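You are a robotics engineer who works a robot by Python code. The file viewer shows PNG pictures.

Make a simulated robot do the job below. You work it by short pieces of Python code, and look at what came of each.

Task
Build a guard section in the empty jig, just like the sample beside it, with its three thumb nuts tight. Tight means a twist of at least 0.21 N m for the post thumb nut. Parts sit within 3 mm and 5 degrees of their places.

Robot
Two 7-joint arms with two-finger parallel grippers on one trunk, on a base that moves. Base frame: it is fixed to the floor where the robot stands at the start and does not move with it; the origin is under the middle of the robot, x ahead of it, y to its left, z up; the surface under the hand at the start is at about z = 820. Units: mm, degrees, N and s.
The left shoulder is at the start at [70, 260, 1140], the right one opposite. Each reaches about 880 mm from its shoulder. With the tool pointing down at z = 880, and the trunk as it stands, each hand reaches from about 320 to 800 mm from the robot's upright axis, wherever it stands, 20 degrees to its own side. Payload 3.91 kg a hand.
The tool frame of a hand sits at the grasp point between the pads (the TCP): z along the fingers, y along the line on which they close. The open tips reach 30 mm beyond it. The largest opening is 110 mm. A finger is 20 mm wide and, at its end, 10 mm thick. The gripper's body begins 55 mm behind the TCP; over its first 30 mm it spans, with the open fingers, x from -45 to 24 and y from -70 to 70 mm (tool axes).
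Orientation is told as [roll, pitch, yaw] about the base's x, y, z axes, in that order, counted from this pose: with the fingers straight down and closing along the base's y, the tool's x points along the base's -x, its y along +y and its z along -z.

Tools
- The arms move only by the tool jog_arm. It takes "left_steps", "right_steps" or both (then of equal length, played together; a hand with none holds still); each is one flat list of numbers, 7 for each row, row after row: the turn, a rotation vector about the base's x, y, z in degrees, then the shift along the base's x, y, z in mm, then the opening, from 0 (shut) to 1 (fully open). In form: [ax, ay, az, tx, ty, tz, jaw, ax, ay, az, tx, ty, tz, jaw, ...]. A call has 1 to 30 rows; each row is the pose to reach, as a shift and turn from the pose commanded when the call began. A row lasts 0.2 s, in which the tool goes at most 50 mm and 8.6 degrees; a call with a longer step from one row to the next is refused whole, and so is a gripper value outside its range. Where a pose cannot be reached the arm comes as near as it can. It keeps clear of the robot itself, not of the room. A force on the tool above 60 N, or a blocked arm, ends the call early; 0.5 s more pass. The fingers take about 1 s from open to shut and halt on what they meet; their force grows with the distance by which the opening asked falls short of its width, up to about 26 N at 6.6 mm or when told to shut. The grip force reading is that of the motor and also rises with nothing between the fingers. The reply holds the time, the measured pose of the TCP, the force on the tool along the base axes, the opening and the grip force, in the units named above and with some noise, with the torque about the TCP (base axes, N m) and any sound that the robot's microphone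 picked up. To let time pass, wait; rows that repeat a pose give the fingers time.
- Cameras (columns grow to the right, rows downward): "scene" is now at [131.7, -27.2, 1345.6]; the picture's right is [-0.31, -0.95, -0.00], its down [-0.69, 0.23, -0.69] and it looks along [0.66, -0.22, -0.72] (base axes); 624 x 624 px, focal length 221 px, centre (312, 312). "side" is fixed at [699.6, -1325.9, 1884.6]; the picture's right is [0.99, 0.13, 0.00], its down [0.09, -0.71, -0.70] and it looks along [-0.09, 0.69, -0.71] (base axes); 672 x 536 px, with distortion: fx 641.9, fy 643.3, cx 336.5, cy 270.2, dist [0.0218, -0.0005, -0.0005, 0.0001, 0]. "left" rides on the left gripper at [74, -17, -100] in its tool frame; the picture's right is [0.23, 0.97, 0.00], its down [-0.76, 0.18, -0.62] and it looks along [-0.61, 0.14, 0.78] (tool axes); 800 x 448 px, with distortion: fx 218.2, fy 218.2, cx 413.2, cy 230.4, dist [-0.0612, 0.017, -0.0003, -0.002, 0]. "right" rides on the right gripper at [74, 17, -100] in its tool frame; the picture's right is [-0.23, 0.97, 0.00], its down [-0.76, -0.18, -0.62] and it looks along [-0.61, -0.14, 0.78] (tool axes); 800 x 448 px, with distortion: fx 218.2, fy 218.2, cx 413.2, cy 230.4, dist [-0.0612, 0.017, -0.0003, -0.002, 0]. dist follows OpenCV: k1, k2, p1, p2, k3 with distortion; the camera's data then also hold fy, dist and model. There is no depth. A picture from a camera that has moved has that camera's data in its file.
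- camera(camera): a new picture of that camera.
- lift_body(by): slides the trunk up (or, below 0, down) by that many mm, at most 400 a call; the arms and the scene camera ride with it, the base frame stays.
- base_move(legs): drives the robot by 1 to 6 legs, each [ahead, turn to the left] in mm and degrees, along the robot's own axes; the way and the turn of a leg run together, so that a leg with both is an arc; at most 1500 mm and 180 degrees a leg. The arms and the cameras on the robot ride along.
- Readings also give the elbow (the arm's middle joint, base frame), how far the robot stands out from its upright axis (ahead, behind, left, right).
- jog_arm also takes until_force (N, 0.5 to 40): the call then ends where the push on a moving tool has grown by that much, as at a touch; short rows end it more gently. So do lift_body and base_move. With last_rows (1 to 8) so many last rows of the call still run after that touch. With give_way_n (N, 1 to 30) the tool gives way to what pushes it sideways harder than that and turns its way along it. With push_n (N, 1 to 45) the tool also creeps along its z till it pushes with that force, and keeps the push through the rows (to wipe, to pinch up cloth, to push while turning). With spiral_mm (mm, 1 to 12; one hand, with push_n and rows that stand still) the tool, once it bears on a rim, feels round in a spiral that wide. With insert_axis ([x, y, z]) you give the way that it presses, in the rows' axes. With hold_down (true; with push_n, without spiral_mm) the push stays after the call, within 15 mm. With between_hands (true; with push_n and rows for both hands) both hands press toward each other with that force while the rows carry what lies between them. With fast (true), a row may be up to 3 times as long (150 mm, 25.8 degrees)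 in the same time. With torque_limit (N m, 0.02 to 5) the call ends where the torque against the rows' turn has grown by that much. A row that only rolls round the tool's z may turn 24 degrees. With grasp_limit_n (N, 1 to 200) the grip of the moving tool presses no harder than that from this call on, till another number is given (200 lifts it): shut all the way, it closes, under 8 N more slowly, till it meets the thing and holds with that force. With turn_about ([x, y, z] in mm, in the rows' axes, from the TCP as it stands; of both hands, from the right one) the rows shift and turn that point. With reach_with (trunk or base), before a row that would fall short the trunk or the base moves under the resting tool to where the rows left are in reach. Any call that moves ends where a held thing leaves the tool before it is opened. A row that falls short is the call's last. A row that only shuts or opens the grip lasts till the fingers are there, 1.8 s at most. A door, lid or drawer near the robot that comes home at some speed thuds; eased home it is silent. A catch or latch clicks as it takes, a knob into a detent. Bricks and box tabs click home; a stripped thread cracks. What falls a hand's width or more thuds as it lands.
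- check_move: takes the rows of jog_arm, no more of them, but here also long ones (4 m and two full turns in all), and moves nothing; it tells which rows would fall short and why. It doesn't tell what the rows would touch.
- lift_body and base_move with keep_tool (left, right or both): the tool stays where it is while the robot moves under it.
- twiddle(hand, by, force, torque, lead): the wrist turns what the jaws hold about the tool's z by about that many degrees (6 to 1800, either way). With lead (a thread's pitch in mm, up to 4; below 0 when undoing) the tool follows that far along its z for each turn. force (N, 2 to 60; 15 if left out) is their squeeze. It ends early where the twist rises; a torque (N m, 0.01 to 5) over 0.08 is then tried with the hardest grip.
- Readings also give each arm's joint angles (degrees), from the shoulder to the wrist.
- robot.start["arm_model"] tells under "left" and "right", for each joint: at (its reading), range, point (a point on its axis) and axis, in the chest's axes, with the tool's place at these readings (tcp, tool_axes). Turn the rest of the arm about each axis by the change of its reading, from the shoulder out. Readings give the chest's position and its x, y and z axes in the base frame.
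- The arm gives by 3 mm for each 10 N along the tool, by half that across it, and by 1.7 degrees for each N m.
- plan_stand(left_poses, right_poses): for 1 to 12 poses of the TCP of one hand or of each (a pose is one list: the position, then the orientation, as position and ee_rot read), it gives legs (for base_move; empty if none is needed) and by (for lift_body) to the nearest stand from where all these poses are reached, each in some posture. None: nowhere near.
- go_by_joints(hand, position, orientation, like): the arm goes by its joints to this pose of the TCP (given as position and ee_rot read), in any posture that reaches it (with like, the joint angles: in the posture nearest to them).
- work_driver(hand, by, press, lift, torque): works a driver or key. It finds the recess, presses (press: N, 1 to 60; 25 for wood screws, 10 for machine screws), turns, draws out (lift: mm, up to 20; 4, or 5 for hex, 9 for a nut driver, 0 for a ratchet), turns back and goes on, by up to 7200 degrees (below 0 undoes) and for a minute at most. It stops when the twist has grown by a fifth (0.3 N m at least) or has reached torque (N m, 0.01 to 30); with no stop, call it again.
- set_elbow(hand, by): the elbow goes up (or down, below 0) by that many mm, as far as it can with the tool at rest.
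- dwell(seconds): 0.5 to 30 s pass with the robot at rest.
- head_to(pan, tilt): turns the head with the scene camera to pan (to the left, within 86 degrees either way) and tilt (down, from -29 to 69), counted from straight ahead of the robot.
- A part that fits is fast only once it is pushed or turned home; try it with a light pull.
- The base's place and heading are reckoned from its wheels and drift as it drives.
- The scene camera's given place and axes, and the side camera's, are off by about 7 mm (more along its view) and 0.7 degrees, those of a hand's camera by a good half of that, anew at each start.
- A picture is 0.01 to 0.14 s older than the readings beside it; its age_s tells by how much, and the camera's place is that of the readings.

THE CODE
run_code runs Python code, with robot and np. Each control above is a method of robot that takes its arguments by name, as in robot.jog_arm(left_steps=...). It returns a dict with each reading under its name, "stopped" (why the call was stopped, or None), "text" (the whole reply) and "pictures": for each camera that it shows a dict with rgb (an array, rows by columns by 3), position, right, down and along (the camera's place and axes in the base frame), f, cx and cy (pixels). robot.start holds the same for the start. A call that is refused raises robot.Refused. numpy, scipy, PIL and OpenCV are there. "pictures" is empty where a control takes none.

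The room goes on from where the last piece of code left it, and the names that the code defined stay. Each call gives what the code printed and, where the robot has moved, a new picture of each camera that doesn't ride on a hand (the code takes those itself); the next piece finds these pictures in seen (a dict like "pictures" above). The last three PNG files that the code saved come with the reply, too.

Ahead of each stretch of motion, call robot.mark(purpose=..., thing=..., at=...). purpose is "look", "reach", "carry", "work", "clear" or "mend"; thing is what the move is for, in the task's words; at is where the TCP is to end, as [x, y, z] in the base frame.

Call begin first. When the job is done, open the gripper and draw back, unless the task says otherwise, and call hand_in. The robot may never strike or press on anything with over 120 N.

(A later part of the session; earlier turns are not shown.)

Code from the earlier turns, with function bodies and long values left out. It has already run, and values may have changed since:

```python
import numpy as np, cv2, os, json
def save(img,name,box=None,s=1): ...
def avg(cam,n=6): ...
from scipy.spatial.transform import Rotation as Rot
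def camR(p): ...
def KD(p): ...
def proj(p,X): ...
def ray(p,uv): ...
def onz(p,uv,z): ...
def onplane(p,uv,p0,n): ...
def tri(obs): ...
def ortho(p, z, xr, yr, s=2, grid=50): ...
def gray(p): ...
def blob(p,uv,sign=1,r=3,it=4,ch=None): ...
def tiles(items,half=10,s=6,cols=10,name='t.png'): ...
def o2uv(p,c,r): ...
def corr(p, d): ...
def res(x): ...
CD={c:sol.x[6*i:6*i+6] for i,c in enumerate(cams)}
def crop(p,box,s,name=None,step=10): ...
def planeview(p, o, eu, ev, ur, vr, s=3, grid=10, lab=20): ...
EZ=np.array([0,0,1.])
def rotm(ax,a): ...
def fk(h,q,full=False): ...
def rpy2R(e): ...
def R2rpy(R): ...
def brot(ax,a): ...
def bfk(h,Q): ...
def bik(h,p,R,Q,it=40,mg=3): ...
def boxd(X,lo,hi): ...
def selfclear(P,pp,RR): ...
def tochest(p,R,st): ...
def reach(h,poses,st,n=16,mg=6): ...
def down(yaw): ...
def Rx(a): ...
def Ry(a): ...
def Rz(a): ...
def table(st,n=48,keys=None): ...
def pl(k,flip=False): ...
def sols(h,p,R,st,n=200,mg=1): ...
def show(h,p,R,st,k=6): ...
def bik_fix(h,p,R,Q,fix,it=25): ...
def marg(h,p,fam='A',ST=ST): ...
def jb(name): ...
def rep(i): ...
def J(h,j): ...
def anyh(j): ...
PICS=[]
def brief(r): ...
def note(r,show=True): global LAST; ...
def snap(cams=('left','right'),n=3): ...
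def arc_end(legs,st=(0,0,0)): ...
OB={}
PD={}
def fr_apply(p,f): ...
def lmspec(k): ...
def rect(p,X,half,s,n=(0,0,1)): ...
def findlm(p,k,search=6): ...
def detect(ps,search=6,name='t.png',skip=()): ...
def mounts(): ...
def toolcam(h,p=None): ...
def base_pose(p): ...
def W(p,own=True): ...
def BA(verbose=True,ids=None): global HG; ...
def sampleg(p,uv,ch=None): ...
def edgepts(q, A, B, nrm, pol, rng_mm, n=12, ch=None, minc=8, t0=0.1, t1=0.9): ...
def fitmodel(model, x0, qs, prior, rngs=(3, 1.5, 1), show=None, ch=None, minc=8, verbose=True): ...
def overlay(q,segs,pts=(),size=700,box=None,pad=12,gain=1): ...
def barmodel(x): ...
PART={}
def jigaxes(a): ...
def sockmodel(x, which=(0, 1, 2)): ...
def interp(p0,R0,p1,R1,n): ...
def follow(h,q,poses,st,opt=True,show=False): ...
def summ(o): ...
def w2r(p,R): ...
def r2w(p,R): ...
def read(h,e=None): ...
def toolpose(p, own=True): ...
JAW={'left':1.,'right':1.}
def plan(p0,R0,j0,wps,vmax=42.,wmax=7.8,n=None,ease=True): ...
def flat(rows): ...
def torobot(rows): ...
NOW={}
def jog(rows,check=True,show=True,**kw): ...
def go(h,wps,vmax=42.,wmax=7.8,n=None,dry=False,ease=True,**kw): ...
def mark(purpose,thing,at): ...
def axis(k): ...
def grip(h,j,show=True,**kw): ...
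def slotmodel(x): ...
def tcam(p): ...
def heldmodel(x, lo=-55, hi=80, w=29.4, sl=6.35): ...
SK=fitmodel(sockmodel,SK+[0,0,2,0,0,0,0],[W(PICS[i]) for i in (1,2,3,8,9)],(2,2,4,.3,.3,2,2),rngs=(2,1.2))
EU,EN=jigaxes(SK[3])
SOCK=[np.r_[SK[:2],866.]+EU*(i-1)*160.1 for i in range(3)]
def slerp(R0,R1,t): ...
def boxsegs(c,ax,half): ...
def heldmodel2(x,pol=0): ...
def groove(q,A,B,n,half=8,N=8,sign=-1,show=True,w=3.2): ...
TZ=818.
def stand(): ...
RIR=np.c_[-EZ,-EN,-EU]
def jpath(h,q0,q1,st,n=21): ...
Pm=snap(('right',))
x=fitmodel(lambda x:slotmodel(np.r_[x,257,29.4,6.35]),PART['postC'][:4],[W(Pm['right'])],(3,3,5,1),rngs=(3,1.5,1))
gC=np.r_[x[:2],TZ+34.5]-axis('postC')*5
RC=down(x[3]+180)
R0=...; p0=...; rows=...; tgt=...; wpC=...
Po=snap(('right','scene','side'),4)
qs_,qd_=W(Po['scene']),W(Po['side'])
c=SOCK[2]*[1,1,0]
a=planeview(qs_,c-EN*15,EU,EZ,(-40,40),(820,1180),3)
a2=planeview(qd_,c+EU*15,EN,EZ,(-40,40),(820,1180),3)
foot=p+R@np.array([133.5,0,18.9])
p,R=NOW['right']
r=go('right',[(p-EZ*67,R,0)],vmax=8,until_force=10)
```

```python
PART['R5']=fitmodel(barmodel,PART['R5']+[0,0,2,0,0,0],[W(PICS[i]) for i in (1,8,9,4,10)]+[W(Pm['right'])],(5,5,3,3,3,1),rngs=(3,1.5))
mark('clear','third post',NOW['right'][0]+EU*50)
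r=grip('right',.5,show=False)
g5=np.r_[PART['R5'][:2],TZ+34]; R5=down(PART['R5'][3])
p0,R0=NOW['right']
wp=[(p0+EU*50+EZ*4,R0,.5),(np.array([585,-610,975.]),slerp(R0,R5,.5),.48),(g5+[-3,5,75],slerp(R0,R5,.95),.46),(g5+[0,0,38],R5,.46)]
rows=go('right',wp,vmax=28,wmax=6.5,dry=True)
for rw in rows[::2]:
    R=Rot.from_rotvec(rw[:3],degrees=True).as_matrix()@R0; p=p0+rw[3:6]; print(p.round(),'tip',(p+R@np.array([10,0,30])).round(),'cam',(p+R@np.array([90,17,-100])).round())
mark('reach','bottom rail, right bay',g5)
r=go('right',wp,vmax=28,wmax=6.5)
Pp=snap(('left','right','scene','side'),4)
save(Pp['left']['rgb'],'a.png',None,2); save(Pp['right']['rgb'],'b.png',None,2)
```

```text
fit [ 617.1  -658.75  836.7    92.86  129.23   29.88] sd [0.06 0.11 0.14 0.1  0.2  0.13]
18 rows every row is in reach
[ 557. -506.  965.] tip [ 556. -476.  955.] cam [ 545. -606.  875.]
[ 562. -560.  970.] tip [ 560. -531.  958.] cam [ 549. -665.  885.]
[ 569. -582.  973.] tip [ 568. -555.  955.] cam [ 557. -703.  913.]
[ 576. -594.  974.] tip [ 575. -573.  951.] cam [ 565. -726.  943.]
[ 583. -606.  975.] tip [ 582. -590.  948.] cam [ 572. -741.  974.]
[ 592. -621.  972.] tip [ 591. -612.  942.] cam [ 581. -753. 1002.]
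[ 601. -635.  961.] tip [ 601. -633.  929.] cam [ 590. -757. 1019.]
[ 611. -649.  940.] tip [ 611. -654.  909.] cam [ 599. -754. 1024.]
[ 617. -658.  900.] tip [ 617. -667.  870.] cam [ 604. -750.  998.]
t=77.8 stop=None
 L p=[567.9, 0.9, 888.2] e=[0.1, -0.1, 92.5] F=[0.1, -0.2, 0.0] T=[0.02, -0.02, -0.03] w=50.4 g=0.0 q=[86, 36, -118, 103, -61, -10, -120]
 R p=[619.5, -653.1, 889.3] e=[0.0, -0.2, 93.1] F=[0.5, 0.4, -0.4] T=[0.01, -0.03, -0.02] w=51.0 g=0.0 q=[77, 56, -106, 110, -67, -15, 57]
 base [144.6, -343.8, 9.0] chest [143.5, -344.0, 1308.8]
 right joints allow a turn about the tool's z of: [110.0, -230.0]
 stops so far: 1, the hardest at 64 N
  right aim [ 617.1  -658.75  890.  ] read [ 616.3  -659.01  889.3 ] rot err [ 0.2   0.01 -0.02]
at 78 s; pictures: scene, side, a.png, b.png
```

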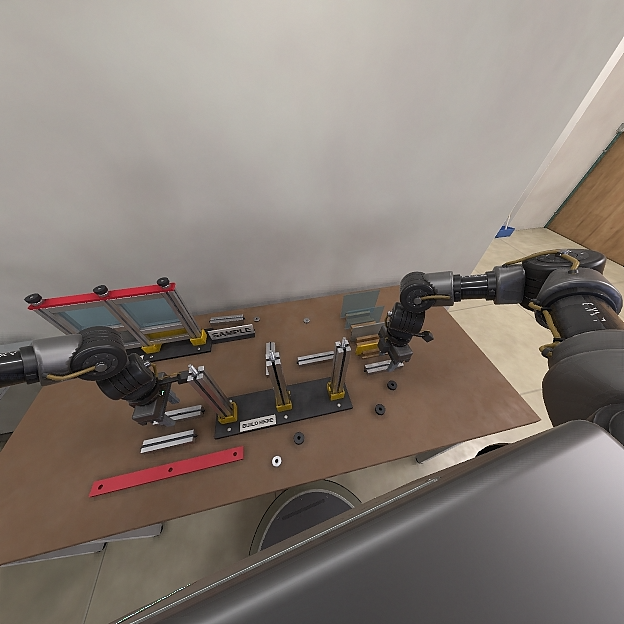

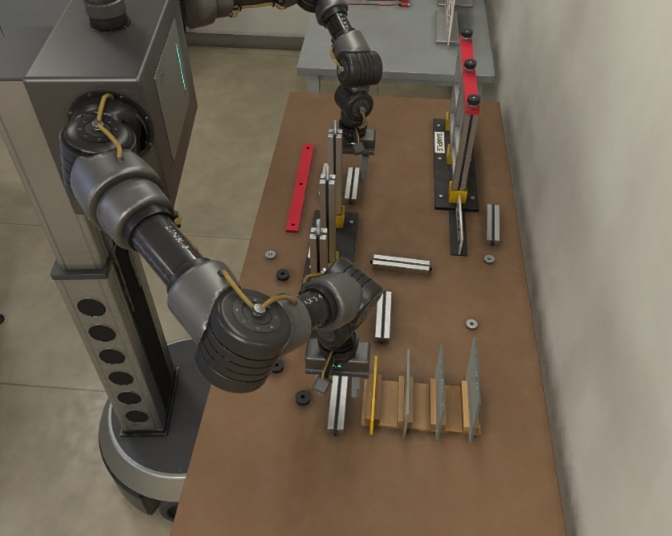

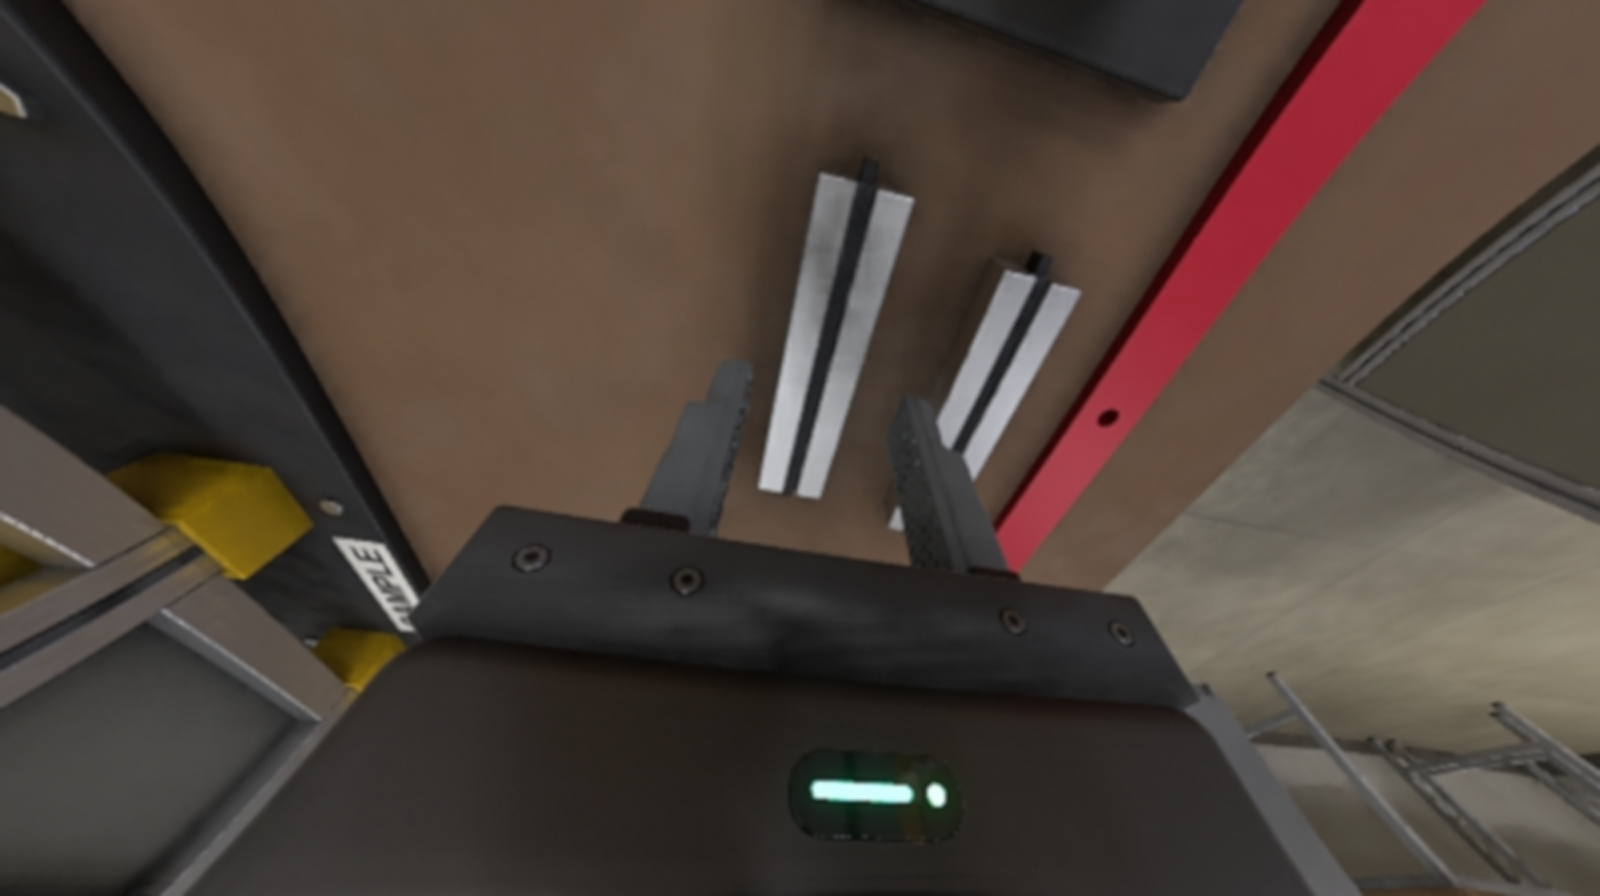

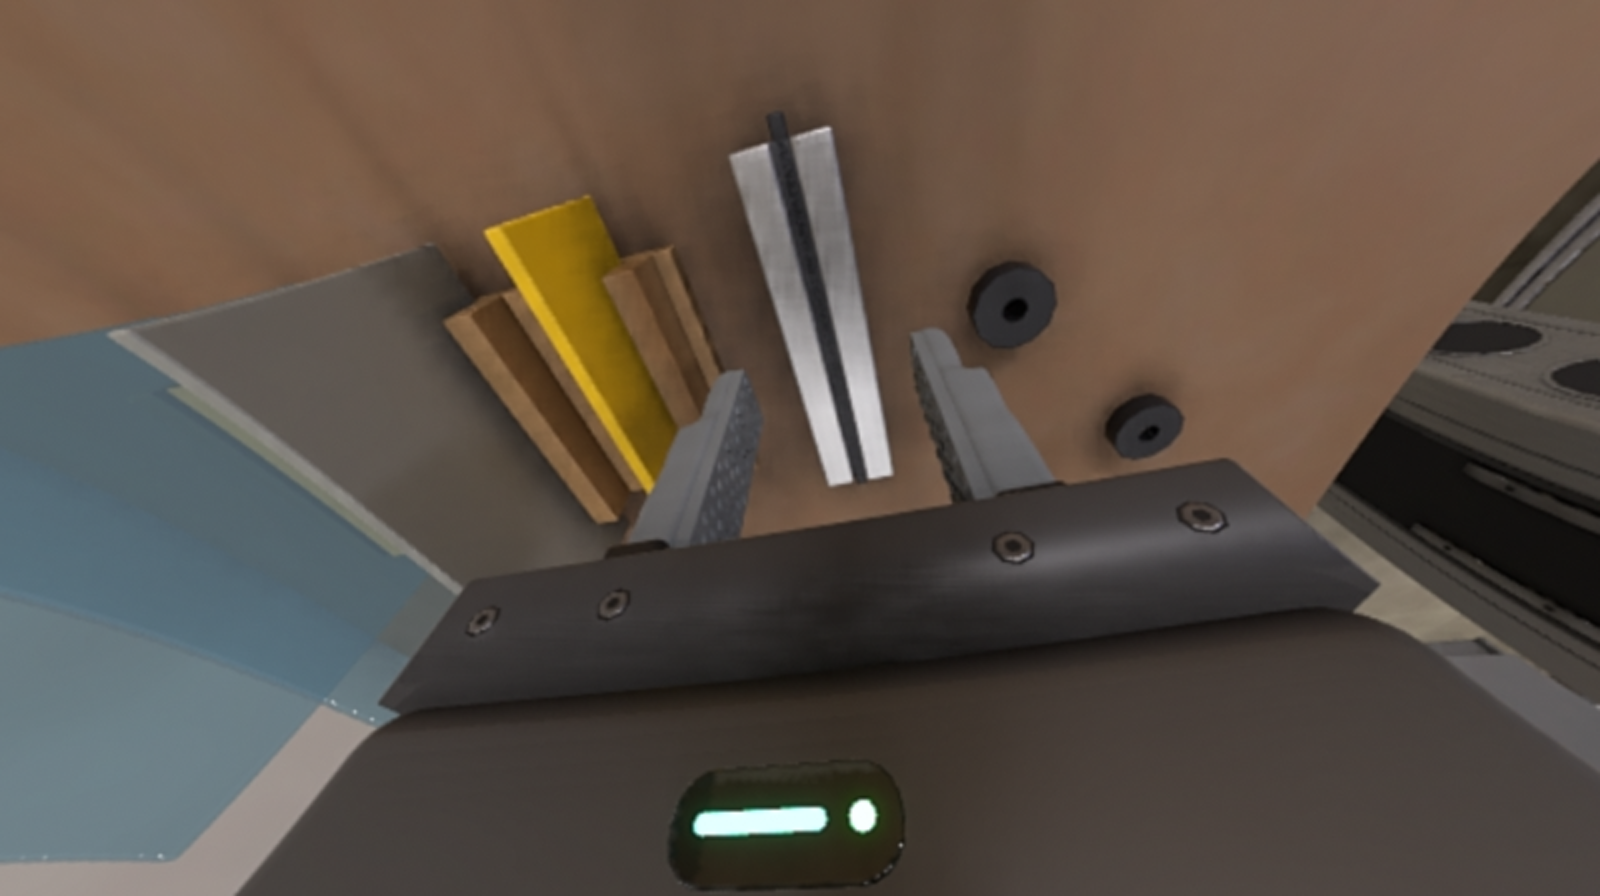

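```python
GR={}
for h,k in (('left','R2'),('right','R5')):
    NOW[h]=toolpose(Pp[h]); x0=PART[k].copy(); x0[2]=838
    x=fitmodel(lambda x:slotmodel(np.r_[x,6.35]),x0,[W(Pp[h])],(3,3,1,1,1,.3),rngs=(3,1.5,1),verbose=2,show=h[0]+'.png')
    print(NOW[h][0]); GR[h]=(np.r_[x[:2],x[2]+13.5],down(x[3]))
print(GR)
crop(Pp['right'],(350,45,430,100),14,'a.png')
```

```text
fit [568.39  -5.56 837.68  91.97 128.29  29.31] sd [0.14 0.51 1.01 0.06 0.88 0.22]
   c0/e0:16,-0.00 c0/e1:3,0.03 c0/e2:3,-0.03 c0/e3:16,0.00 c0/e4:3,0.02 c0/e5:3,0.00 c0/e6:16,-0.04 c0/e7:16,-0.03
[566.8   -4.91 888.57]
fit [ 616.38 -660.84  842.96   92.66  123.29   28.07] sd [0.15 0.96 2.16 0.06 1.88 0.44]
   c0/e0:16,0.05 c0/e1:3,-0.01 c0/e2:3,-0.09 c0/e3:16,-0.03 c0/e4:3,-0.03 c0/e5:3,0.05 c0/e6:16,-0.08 c0/e7:16,-0.01
[ 616.09 -658.21  889.71]
{'left': (array([568.39,  -5.56, 851.18]), array([[ 0.03, -1.  ,  0.  ],
       [-1.  , -0.03,  0.  ],
       [ 0.  ,  0.  , -1.  ]])), 'right': (array([ 616.38, -660.84,  856.46]), array([[ 0.05, -1.  ,  0.  ],
       [-1.  , -0.05,  0.  ],
       [ 0.  ,  0.  , -1.  ]]))}
at 78 s; pictures: l.png, r.png, a.png
```

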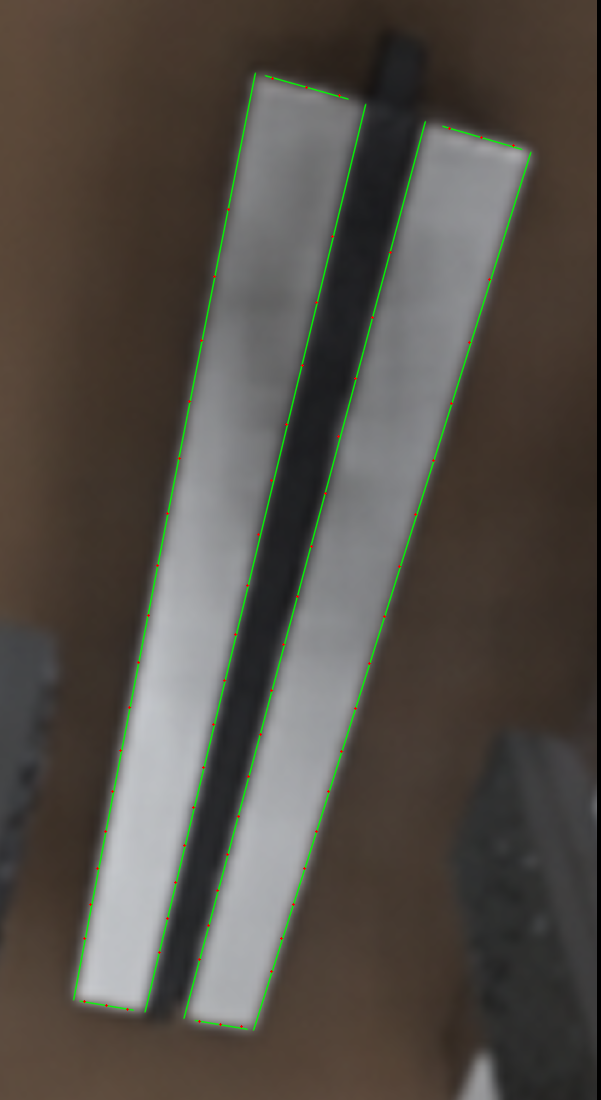

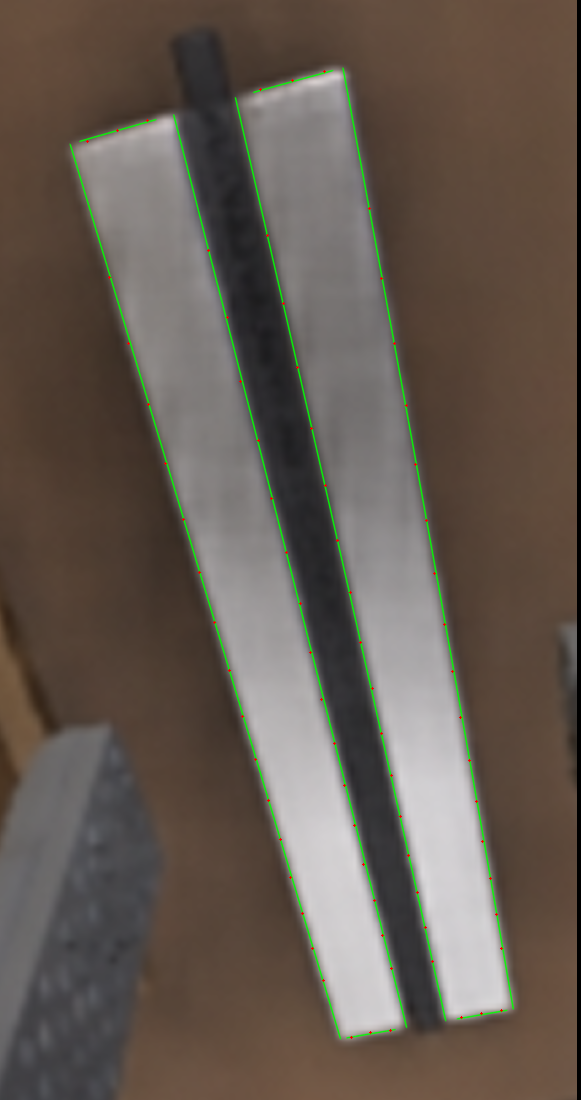

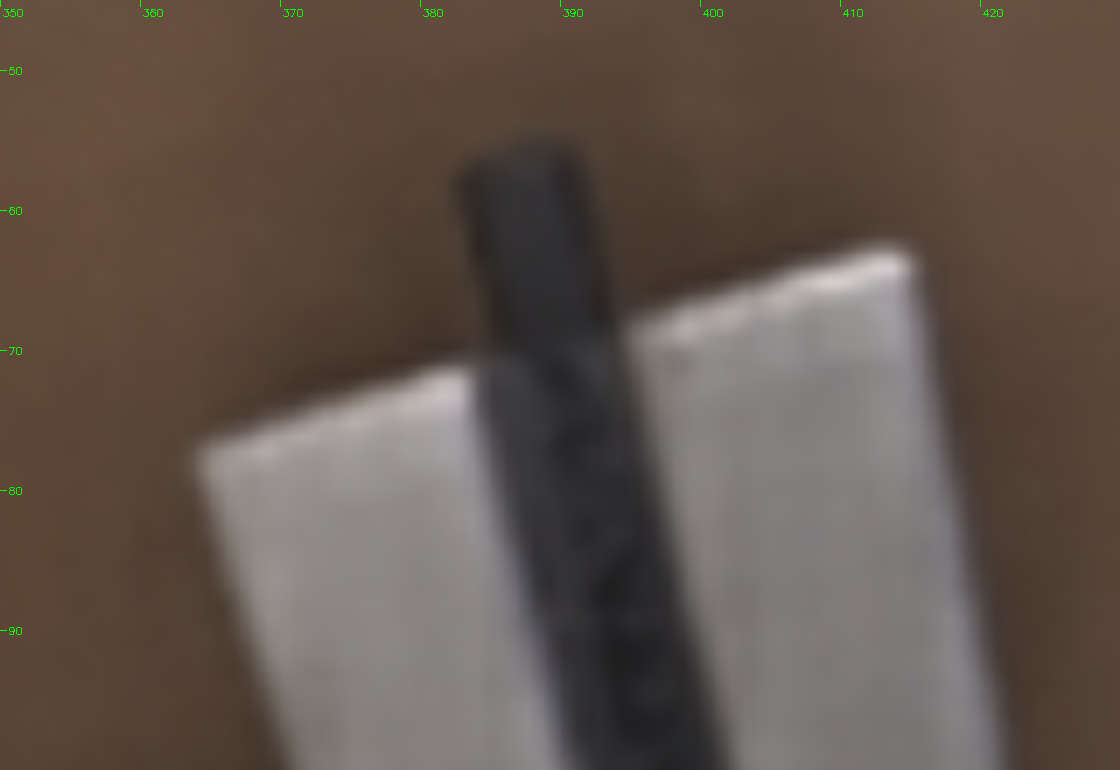

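```python
for h,k in (('left','R2'),('right','R5')):
    x0=np.r_[PART[k],6.6]; x0[2]=837.8
    x=fitmodel(slotmodel,x0,[W(Pp[h])],(3,3,.05,1,2,1,1),rngs=(3,1.5,1))
    GR[h]=(np.r_[x[:2],852.],down(x[3]))
def go2(wl,wr,vmax=42.,wmax=7.8,**kw):
    a=plan(*NOW['left'],JAW['left'],wl,vmax,wmax); b=plan(*NOW['right'],JAW['right'],wr,vmax,wmax); n=max(len(a),len(b))
    return jog({'left':plan(*NOW['left'],JAW['left'],wl,vmax,wmax,n),'right':plan(*NOW['right'],JAW['right'],wr,vmax,wmax,n)},**kw)
mark('reach','bottom rails',GR['left'][0])
r=go2([(*GR['left'],.46)],[(*GR['right'],.46)],vmax=10,until_force=5)
if not r['stopped']:
    z=np.zeros((1,7)); r=jog({'left':z,'right':z},check=False)
    Pq=snap(('left','right'),4); save(np.vstack([Pq['left']['rgb'],Pq['right']['rgb']]),'a.png',None,1.6)
```

```text
fit [568.4   -5.62 837.8   91.97 128.18  29.27   6.42] sd [0.03 0.1  0.05 0.06 0.19 0.09 0.09]
fit [ 616.75 -658.54  837.8    92.67  127.77   29.09    6.69] sd [0.03 0.09 0.05 0.06 0.18 0.09 0.1 ]
t=79.8 stop=None
 L p=[570.0, 0.3, 851.9] e=[0.2, -0.2, 92.7] F=[0.2, -0.2, -0.3] T=[0.01, 0.0, 0.01] w=50.4 g=0.1 q=[82, 34, -119, 98, -58, -11, -124]
 R p=[619.4, -654.6, 852.4] e=[-0.3, 0.3, 92.6] F=[0.0, -0.1, 0.6] T=[-0.03, 0.0, -0.01] w=51.0 g=0.1 q=[73, 54, -106, 105, -63, -18, 54]
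 base [144.6, -343.8, 9.0] chest [143.6, -344.1, 1308.8]
 left joints allow a turn about the tool's z of: [50.0, -300.0]
 right joints allow a turn about the tool's z of: [120.0, -230.0]
 stops so far: 1, the hardest at 64 N
  left aim [568.4   -5.62 852.  ] read [569.69  -5.4  851.9 ] rot err [0.19 0.21 0.48]
  right aim [ 616.75 -658.54  852.  ] read [ 616.2  -660.51  852.4 ] rot err [-0.29 -0.31 -0.32]
t=80.9 stop=None
 L p=[570.0, 0.3, 851.7] e=[0.1, -0.1, 92.1] F=[0.9, 0.1, -0.1] T=[-0.06, -0.03, -0.02] w=29.3 g=26.1 q=[82, 34, -119, 98, -58, -11, -124]
 R p=[621.0, -652.9, 853.1] e=[-0.3, 0.3, 92.5] F=[0.0, 0.2, 1.1] T=[0.0, 0.02, -0.02] w=29.0 g=26.0 q=[73, 54, -106, 105, -63, -18, 55]
 base [144.6, -343.8, 9.0] chest [143.3, -343.9, 1308.8]
 left_mean force: [0.0, 0.21, 0.17]
 right_mean force: [0.02, -0.08, 0.6]
 left joints allow a turn about the tool's z of: [50.0, -300.0]
 right joints allow a turn about the tool's z of: [120.0, -230.0]
 stops so far: 1, the hardest at 64 N
  left aim [568.4   -5.62 852.  ] read [569.69  -5.4  851.7 ] rot err [ 0.1   0.1  -0.12]
  right aim [ 616.75 -658.54  852.  ] read [ 617.8  -658.82  853.1 ] rot err [-0.29 -0.31 -0.42]
at 81 s; pictures: scene, side, a.png
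```

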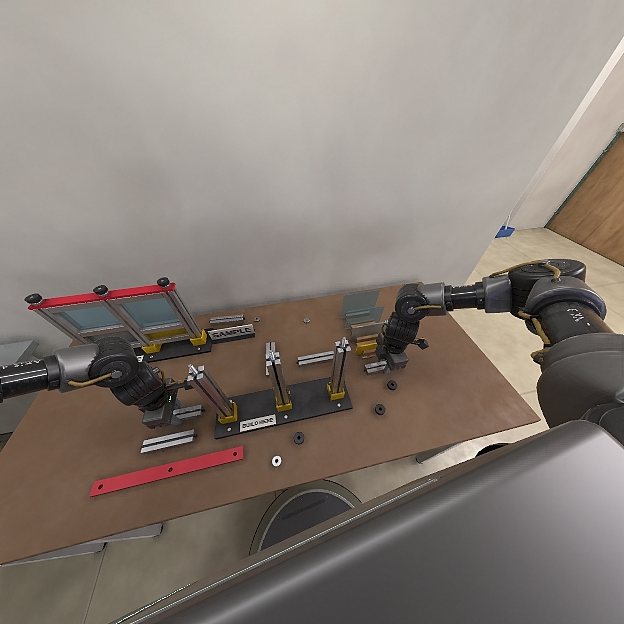

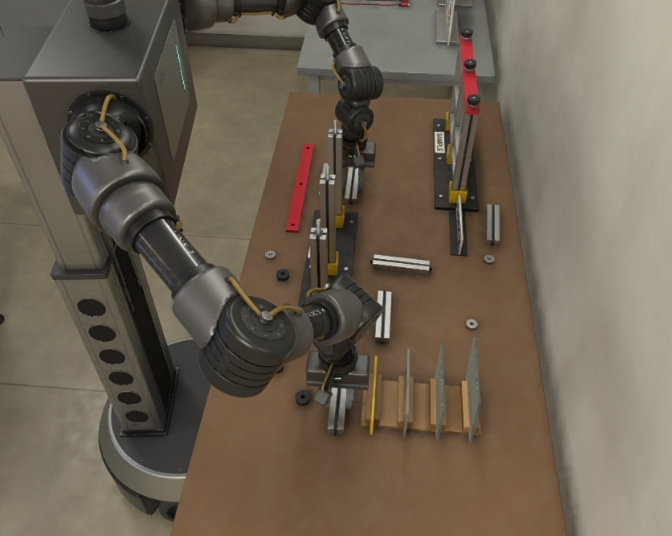

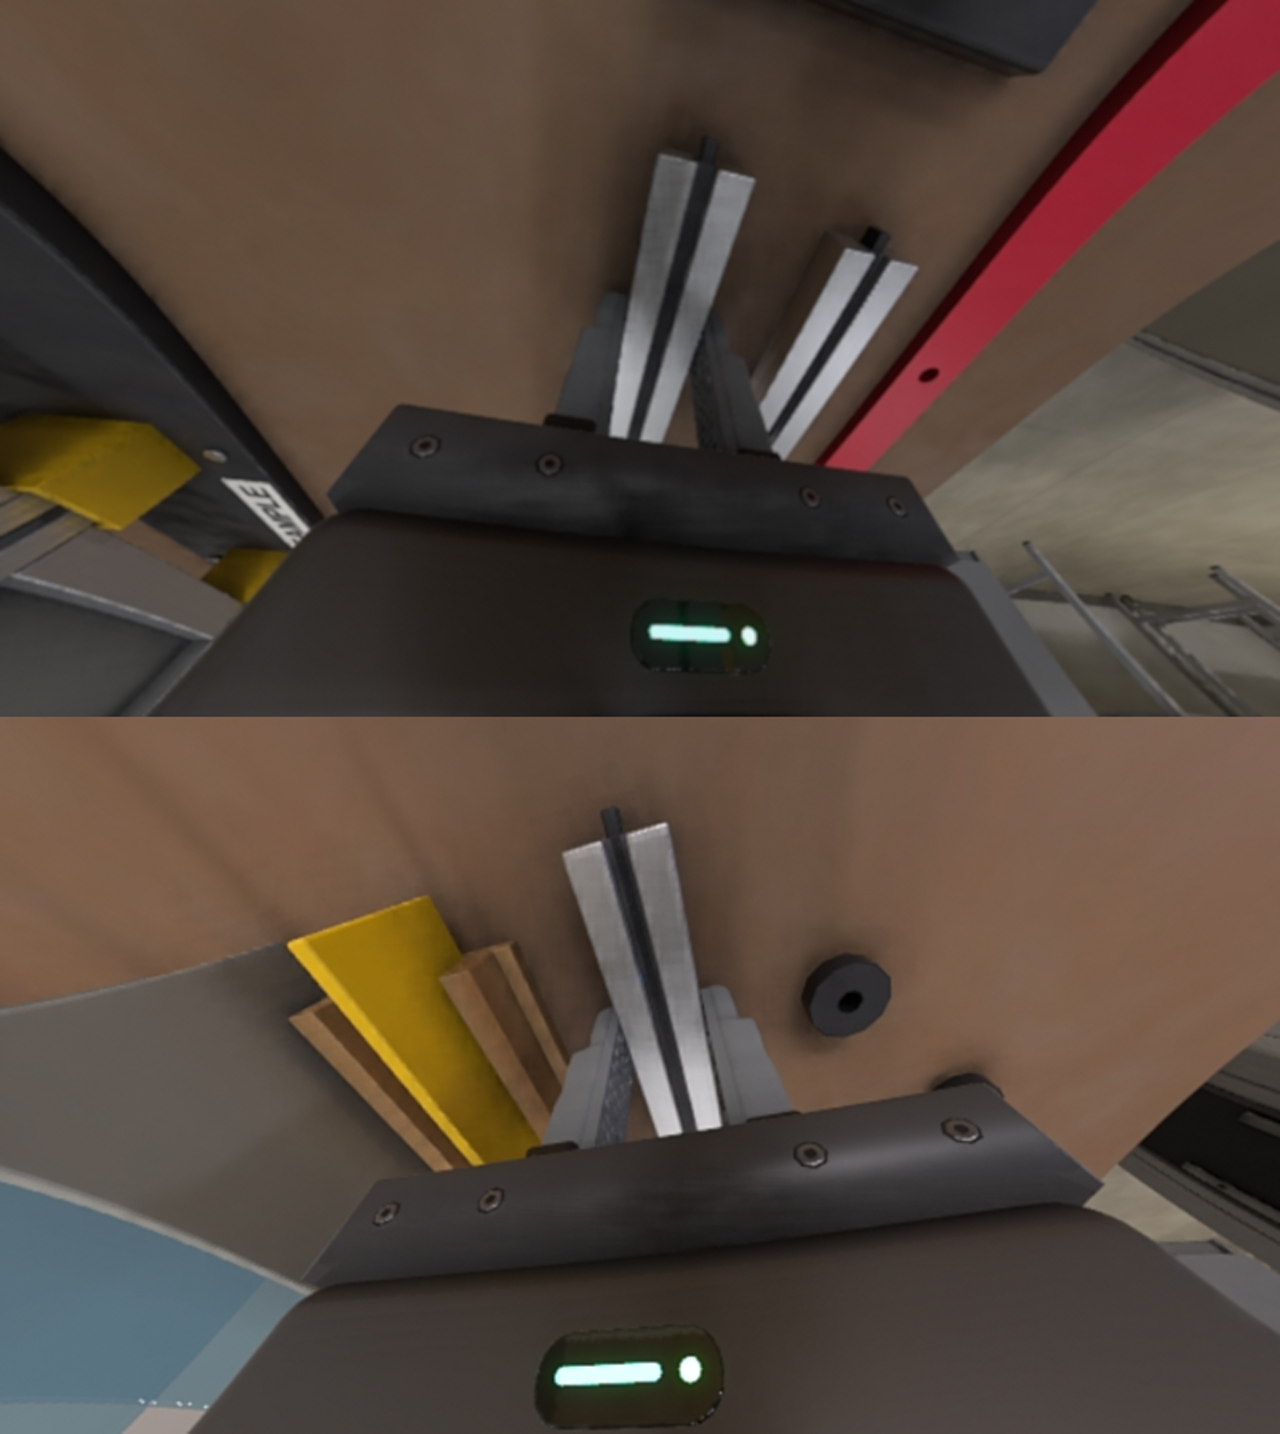

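```python
def railheld(x,w=29.2,sl=6.55,L=128.):
    # tool frame: x of the camera-side end, y and z of the top's middle, yaw, pitch
    R=Rot.from_euler('zy',x[3:5],degrees=True).as_matrix(); d,n=R[:,0],R[:,1]; c=np.array([0,x[1],x[2]]); e=x[0]; E=[]
    for s in (1,-1):
        E.append((c+d*20+s*n*w/2,c+d*(e-2)+s*n*w/2,s*n,-1,20,{'t0':0,'t1':1}))
        E.append((c+d*(-35)+s*n*sl/2,c+d*(e-2)+s*n*sl/2,s*n,1,30,{'t0':0,'t1':1}))
        E.append((c+d*e+s*n*5,c+d*e+s*n*13,d,-1,6))
    return E
HELD={}
for h in ('left','right'):
    HELD[h]=fitmodel(railheld,(64,0,14.5,0,0),[tcam(Pq[h])],(3,1,2,1,.15),rngs=(3,1.5,1),verbose=2)
PTOP=1086.5
BAY=[(SOCK[0]+SOCK[1])/2,(SOCK[1]+SOCK[2])/2]
for b in BAY: b[2]=PTOP
RBAY=down(90+SK[3])
p0,R0=NOW['left']
hv=BAY[0]+EN*42+EZ*(34+22)
wp=[(p0+[8,0,120],R0,0),(np.array([585,-50,1135.]),RBAY,0),(hv+[0,40,22],RBAY,0),(hv,RBAY,0)]
rows=go('left',wp,vmax=32,dry=True)
mark('carry','bottom rail, left bay',BAY[0]-EZ*55)
r=go('left',wp,vmax=32)
Pr=snap(('left','scene','side'),4); save(Pr['left']['rgb'],'a.png',None,2)
```

```text
fit [64.51 -0.13 13.17 -0.24  0.02] sd [0.05 0.05 0.27 0.05 0.15]
   c0/e0:20,0.03 c0/e1:30,0.03 c0/e2:6,-0.00 c0/e3:20,-0.05 c0/e4:30,0.06 c0/e5:6,-0.02
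fit [63.31  0.06 14.49 -0.08 -0.06] sd [0.04 0.04 0.25 0.05 0.18]
   c0/e0:20,0.03 c0/e1:30,-0.05 c0/e2:6,0.02 c0/e3:20,-0.01 c0/e4:30,-0.06 c0/e5:6,0.01
17 rows every row is in reach
t=85.0 stop=None
 L p=[591.9, -226.1, 1142.0] e=[-0.2, 0.0, 92.7] F=[0.5, 0.8, -1.3] T=[-0.03, -0.02, 0.04] w=29.3 g=25.3 q=[118, 7, -108, 107, -68, 22, -86]
 R p=[621.2, -653.1, 853.1] e=[-0.3, 0.3, 92.6] F=[0.3, -0.1, 0.9] T=[-0.11, -0.01, 0.02] w=29.0 g=25.3 q=[74, 54, -108, 105, -62, -17, 55]
 base [144.6, -343.8, 9.0] chest [143.2, -344.4, 1307.1]
 left joints allow a turn about the tool's z of: [90.0, -260.0]
 stops so far: 1, the hardest at 64 N
  left aim [ 588.6  -232.04 1142.5 ] read [ 590.59 -231.9  1142.  ] rot err [ 0.01 -0.2   0.2 ]
at 85 s; pictures: scene, side, a.png
```

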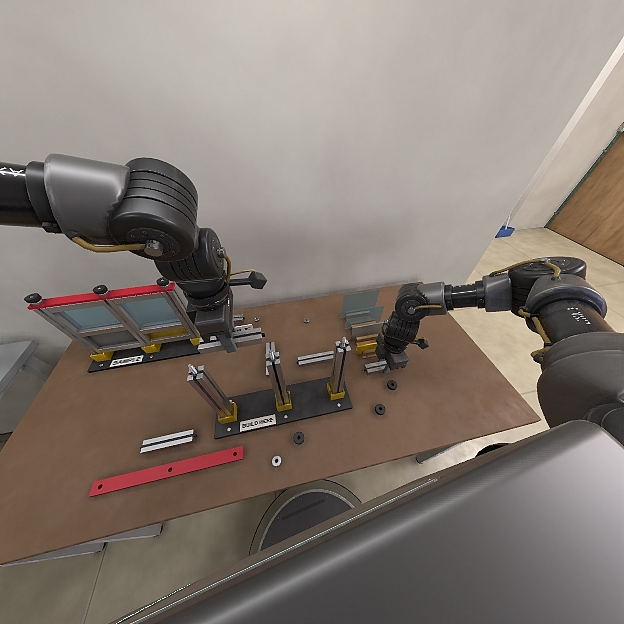

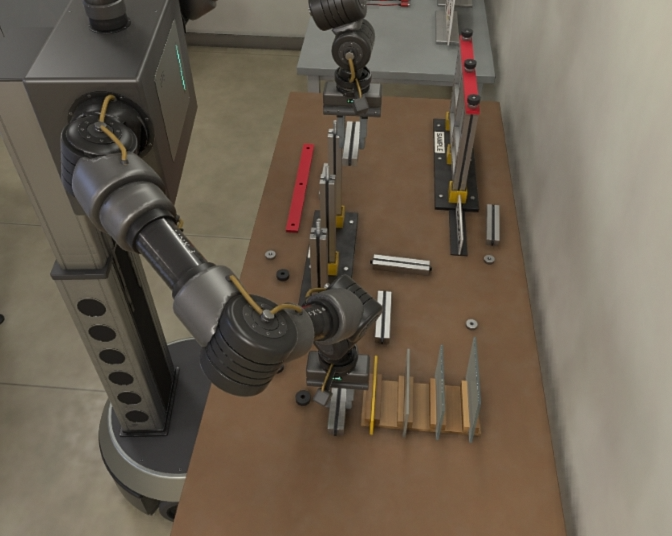

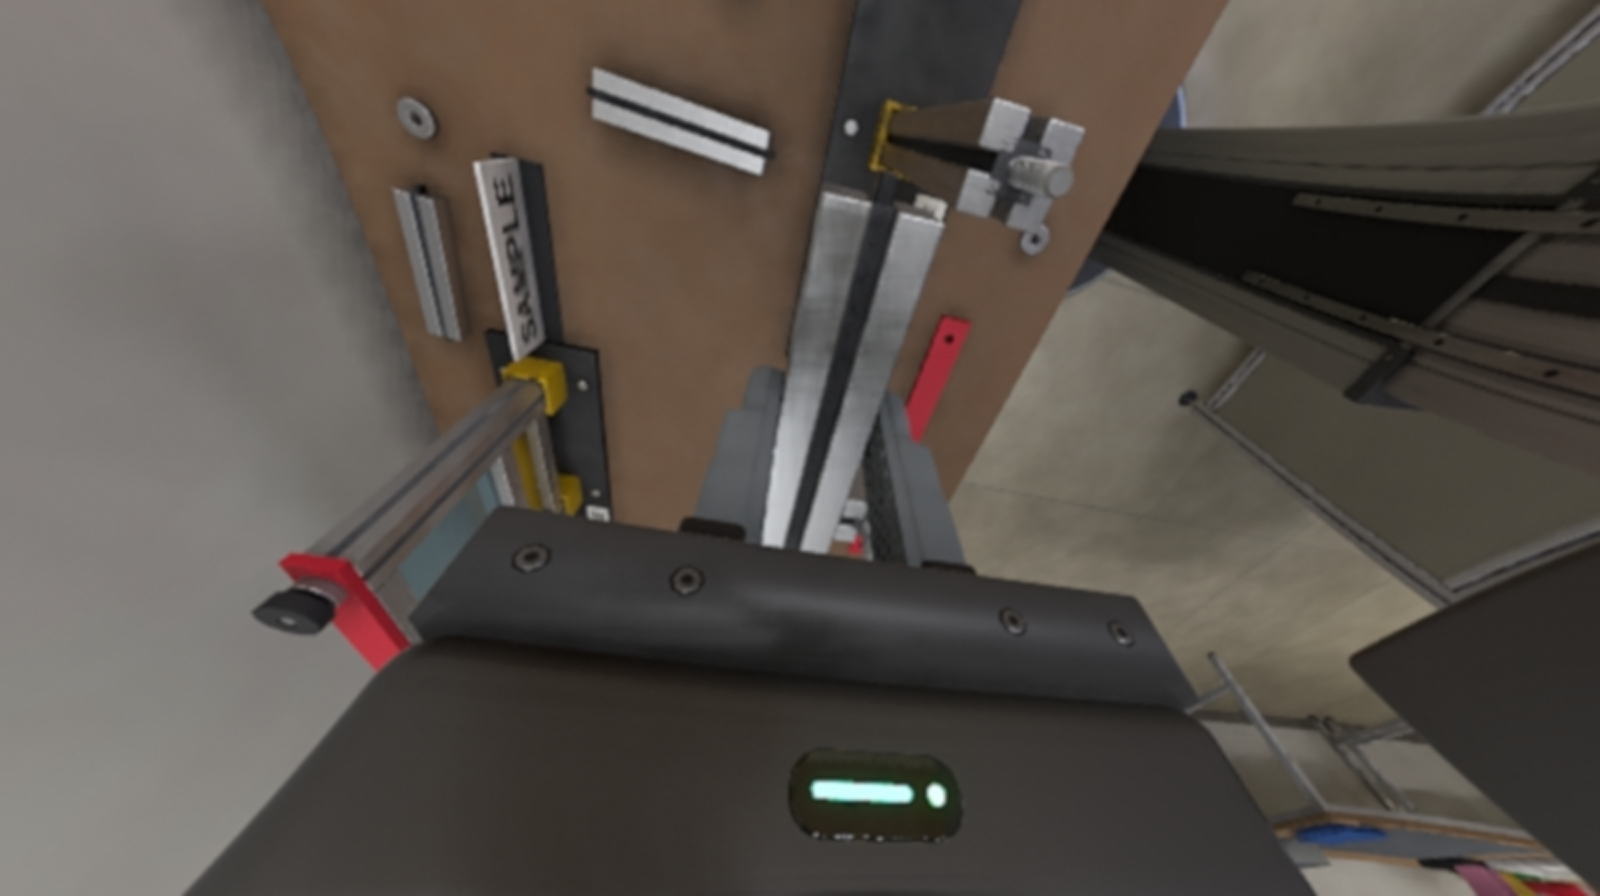

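```python
detect([Pr['left'],Pr['scene']],search=4,name=None); print(list(OB[Pr['left']['id']])); s=BA(1); print(PD[Pr['left']['id']])
q=W(Pr['left']); print(toolpose(Pr['left'])[0],R2rpy(toolpose(Pr['left'])[1]))
def topview(q,c,half=25,s=12,z=None):
    c=np.array(c,float); 
    if z is not None: c[2]=z
    return planeview(q,c,EU,EN,(-half,half),(-half,half),s,grid=5,lab=10)
ims=[topview(q,SOCK[1],z=PTOP),topview(q,SOCK[0],z=PTOP)]
ims2=[topview(W(Pr[c]),SOCK[i],z=PTOP,s=8) for c in ('scene','side') for i in range(3)]
save(np.hstack(ims),'a.png'); save(np.vstack([np.hstack(ims2[:3]),np.hstack(ims2[3:])]),'b.png')
```

```text
['h3', 'j2f', 's2', 's3', 'w1', 'w3']
rms 0.6174524895709798 hand [ 23.15 -62.92  25.1   45.73   9.67  55.16  29.99]
scene [-0.73 -0.19  0.37  3.54 -2.69 11.9 ] +- [0.06 0.05 0.04 0.6  0.74 0.6 ]
side [-0.5  -0.13 -0.01  5.36  2.67  2.99] +- [0.05 0.06 0.05 1.61 1.41 1.52]
left [-0.09  0.51  0.26  0.02 -1.81 -1.27] +- [0.06 0.06 0.04 0.17 0.26 0.58]
right [ 0.03  0.18 -0.1  -2.26  5.06 10.14] +- [0.06 0.05 0.04 0.15 0.26 0.54]
{0: array([0., 0., 0.]), 1: array([-1.75, -5.7 , -0.25])}
j1f [ 583.73 -152.51  831.94] [0.51 0.47 0.69]
j1n [ 503.5  -155.45  831.92] [0.46 0.39 0.69]
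j2f [ 590.07 -312.27  831.98] [0.49 0.44 0.69]
j2n [ 509.79 -315.53  831.93] [0.48 0.4  0.69]
j3f [ 596.33 -472.42  831.9 ] [0.54 0.47 0.69]
j3n [ 516.17 -475.58  831.93] [0.52 0.44 0.69]
spacing [np.float64(160.21), np.float64(160.17), np.float64(159.89), np.float64(160.27), np.float64(160.2), np.float64(160.24), np.float64(80.28), np.float64(80.23)]
[ 0.02 -0.01 -0.04  0.23  0.18 -0.69]
[ 589.21 -232.46 1142.62] [-0.24  0.03 92.44]
at 85 s; pictures: a.png, b.png
```

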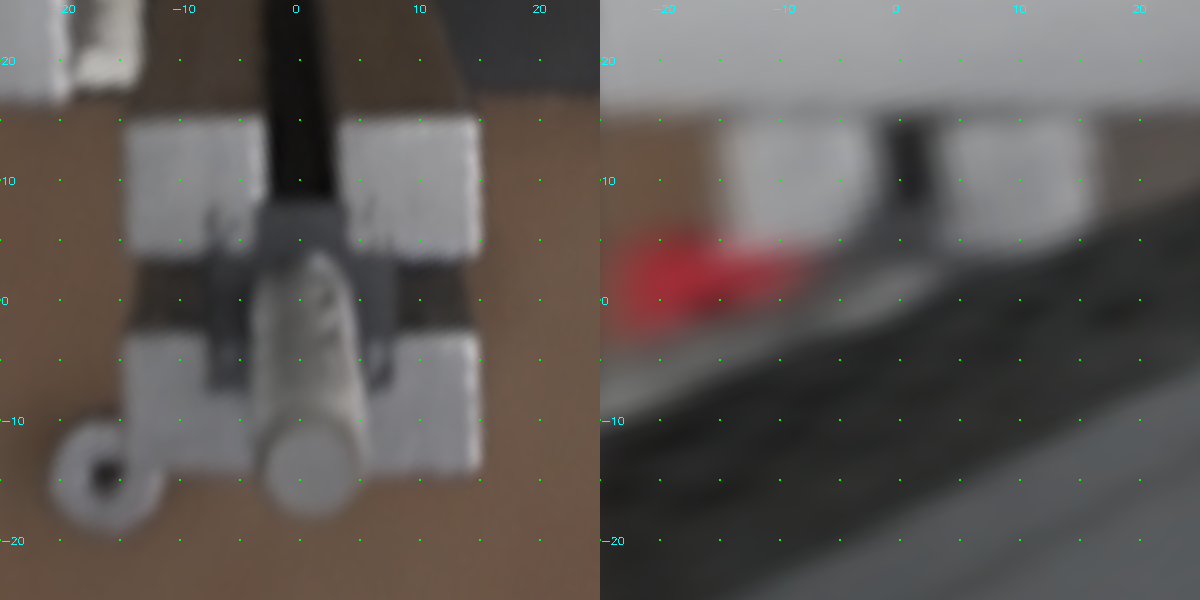

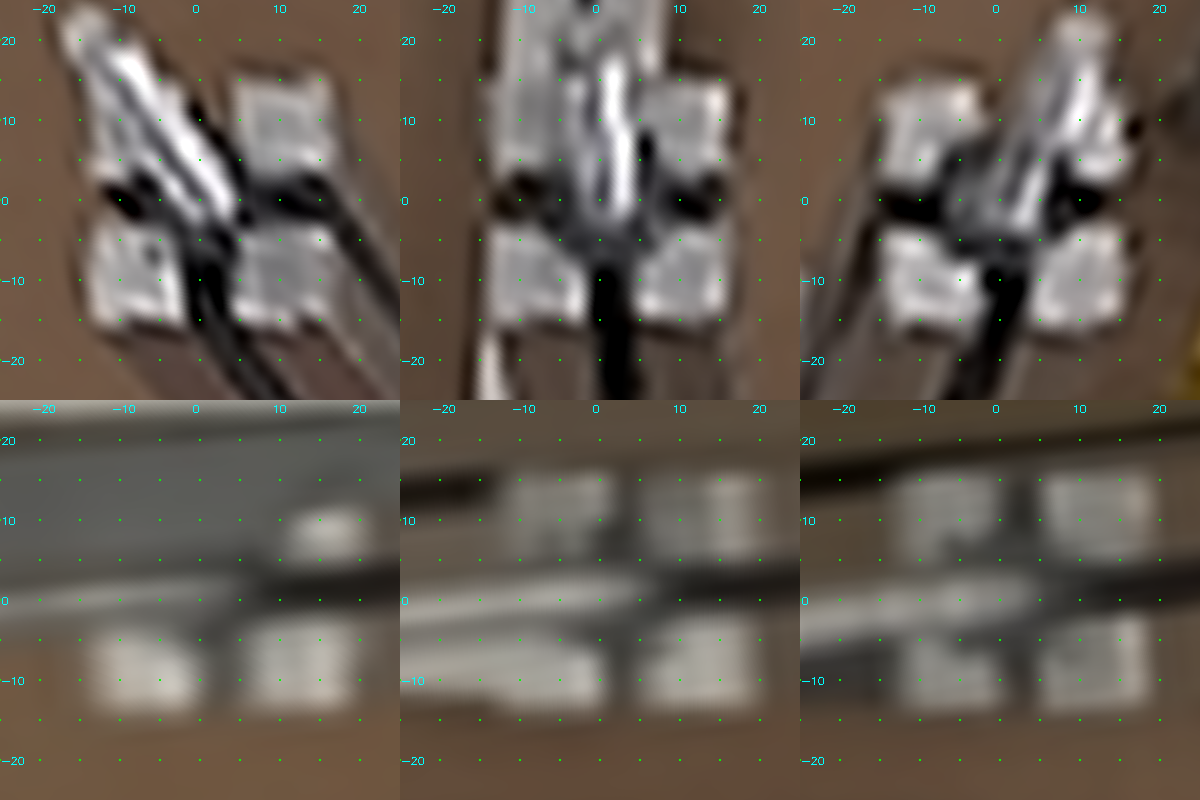

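```python
def topmodel(c,eu,en,w=29.5,sl=6.3,inner=True):
    E=[]; o={'t0':.15,'t1':.85}
    for d,n in ((eu,en),(-eu,en),(en,eu),(-en,eu)):
        for s in (1,-1):
            E.append((c+d*w/2+s*n*4,c+d*w/2+s*n*w/2,d,-1,6,o))
            if inner: E.append((c+d*8.5+s*n*sl/2,c+d*w/2+s*n*sl/2,s*n,1,4,o))
    return E
def fitpost(q,i,show=None,zs=2.):
    def m(x):
        eu,en=jigaxes(SK[3]+x[3]); return topmodel(SOCK[i]*[1,1,0]+EU*x[0]+EN*x[1]+EZ*x[2],eu,en)
    return fitmodel(m,(0,0,PTOP,0),[q],(3,3,zs,.5),rngs=(2.5,1.2,.8),show=show)
xp=fitpost(q,1,'a.png')
NOW['left']=toolpose(Pr['left'])
hd=HELD['left']
def railtarget(h,bay,dz,off=(0,0)):
    hd=HELD[h]; R=RBAY@Rz(-hd[3])
    # rail's middle in the tool frame
    m=np.array([hd[0]-64,hd[1],hd[2]+20]); return BAY[bay]+EU*off[0]+EN*off[1]+EZ*dz-R@m,R
p1,R1=railtarget('left',0,5,(.4,.3)); print(p1)
mark('carry','bottom rail, left bay',p1)
r=go('left',[(p1+EZ*12+EN*6,R1,0),(p1,R1,0)],vmax=9)
Ps=snap(('left',),4); save(Ps['left']['rgb'],'c.png',None,2)
detect([Ps['left']],search=4,name=None); print(list(OB[Ps['left']['id']])); s=BA(0); print(PD[Ps['left']['id']])
q=W(Ps['left']); xp=fitpost(q,1,'b.png')
HELD['left']=hd=fitmodel(railheld,hd,[tcam(Ps['left'])],(3,1,2,1,.15),rngs=(1.5,1))
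p,R=toolpose(Ps['left']); Rh=R@Rot.from_euler('zy',hd[3:5],degrees=True).as_matrix()
for nm,xx,c in (('near',hd[0],SOCK[1]-EU*15),('far',hd[0]-128,SOCK[0]+EU*15)):
    e=p+R@np.array([0,hd[1],hd[2]])+Rh[:,0]*xx; print(nm,'end: EU %.2f EN %.2f bottom z %.1f'%((e-c)@EU,(e-c)@EN,e[2]-20))
```

```text
fit [   0.29    0.28 1086.11    0.06] sd [0.04 0.14 0.35 0.16]
[ 546.79 -233.57 1124.67]
t=86.9 stop=None
 L p=[547.8, -227.8, 1125.0] e=[0.1, 0.0, 92.3] F=[0.5, -0.5, -1.0] T=[-0.02, 0.01, -0.01] w=29.3 g=26.0 q=[117, 7, -107, 117, -66, 18, -77]
 R p=[621.2, -652.9, 853.1] e=[-0.3, 0.3, 92.6] F=[0.8, -0.3, 0.2] T=[0.02, 0.0, 0.01] w=29.0 g=25.9 q=[74, 54, -108, 105, -62, -17, 55]
 base [144.6, -343.8, 9.0] chest [143.2, -344.3, 1307.2]
 left joints allow a turn about the tool's z of: [90.0, -250.0]
 stops so far: 1, the hardest at 64 N
  left aim [ 546.79 -233.57 1124.67] read [ 546.42 -233.51 1125.  ] rot err [-0.    0.1   0.04]
['h1', 'h3', 'j1f', 'j2f', 'n1', 's2', 's3', 'w1', 'w3']
[-0.07  0.   -0.04 -0.06  0.25 -0.93]
fit [   0.58   -0.3  1085.29    0.31] sd [0.04 0.06 0.33 0.14]
fit [64.44 -0.03 14.48 -0.26  0.02] sd [0.06 0.05 0.32 0.05 0.15]
near end: EU -0.88 EN -0.38 bottom z 1091.4
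far end: EU 1.22 EN -0.55 bottom z 1091.6
at 87 s; pictures: scene, side, a.png, c.png, b.png
```

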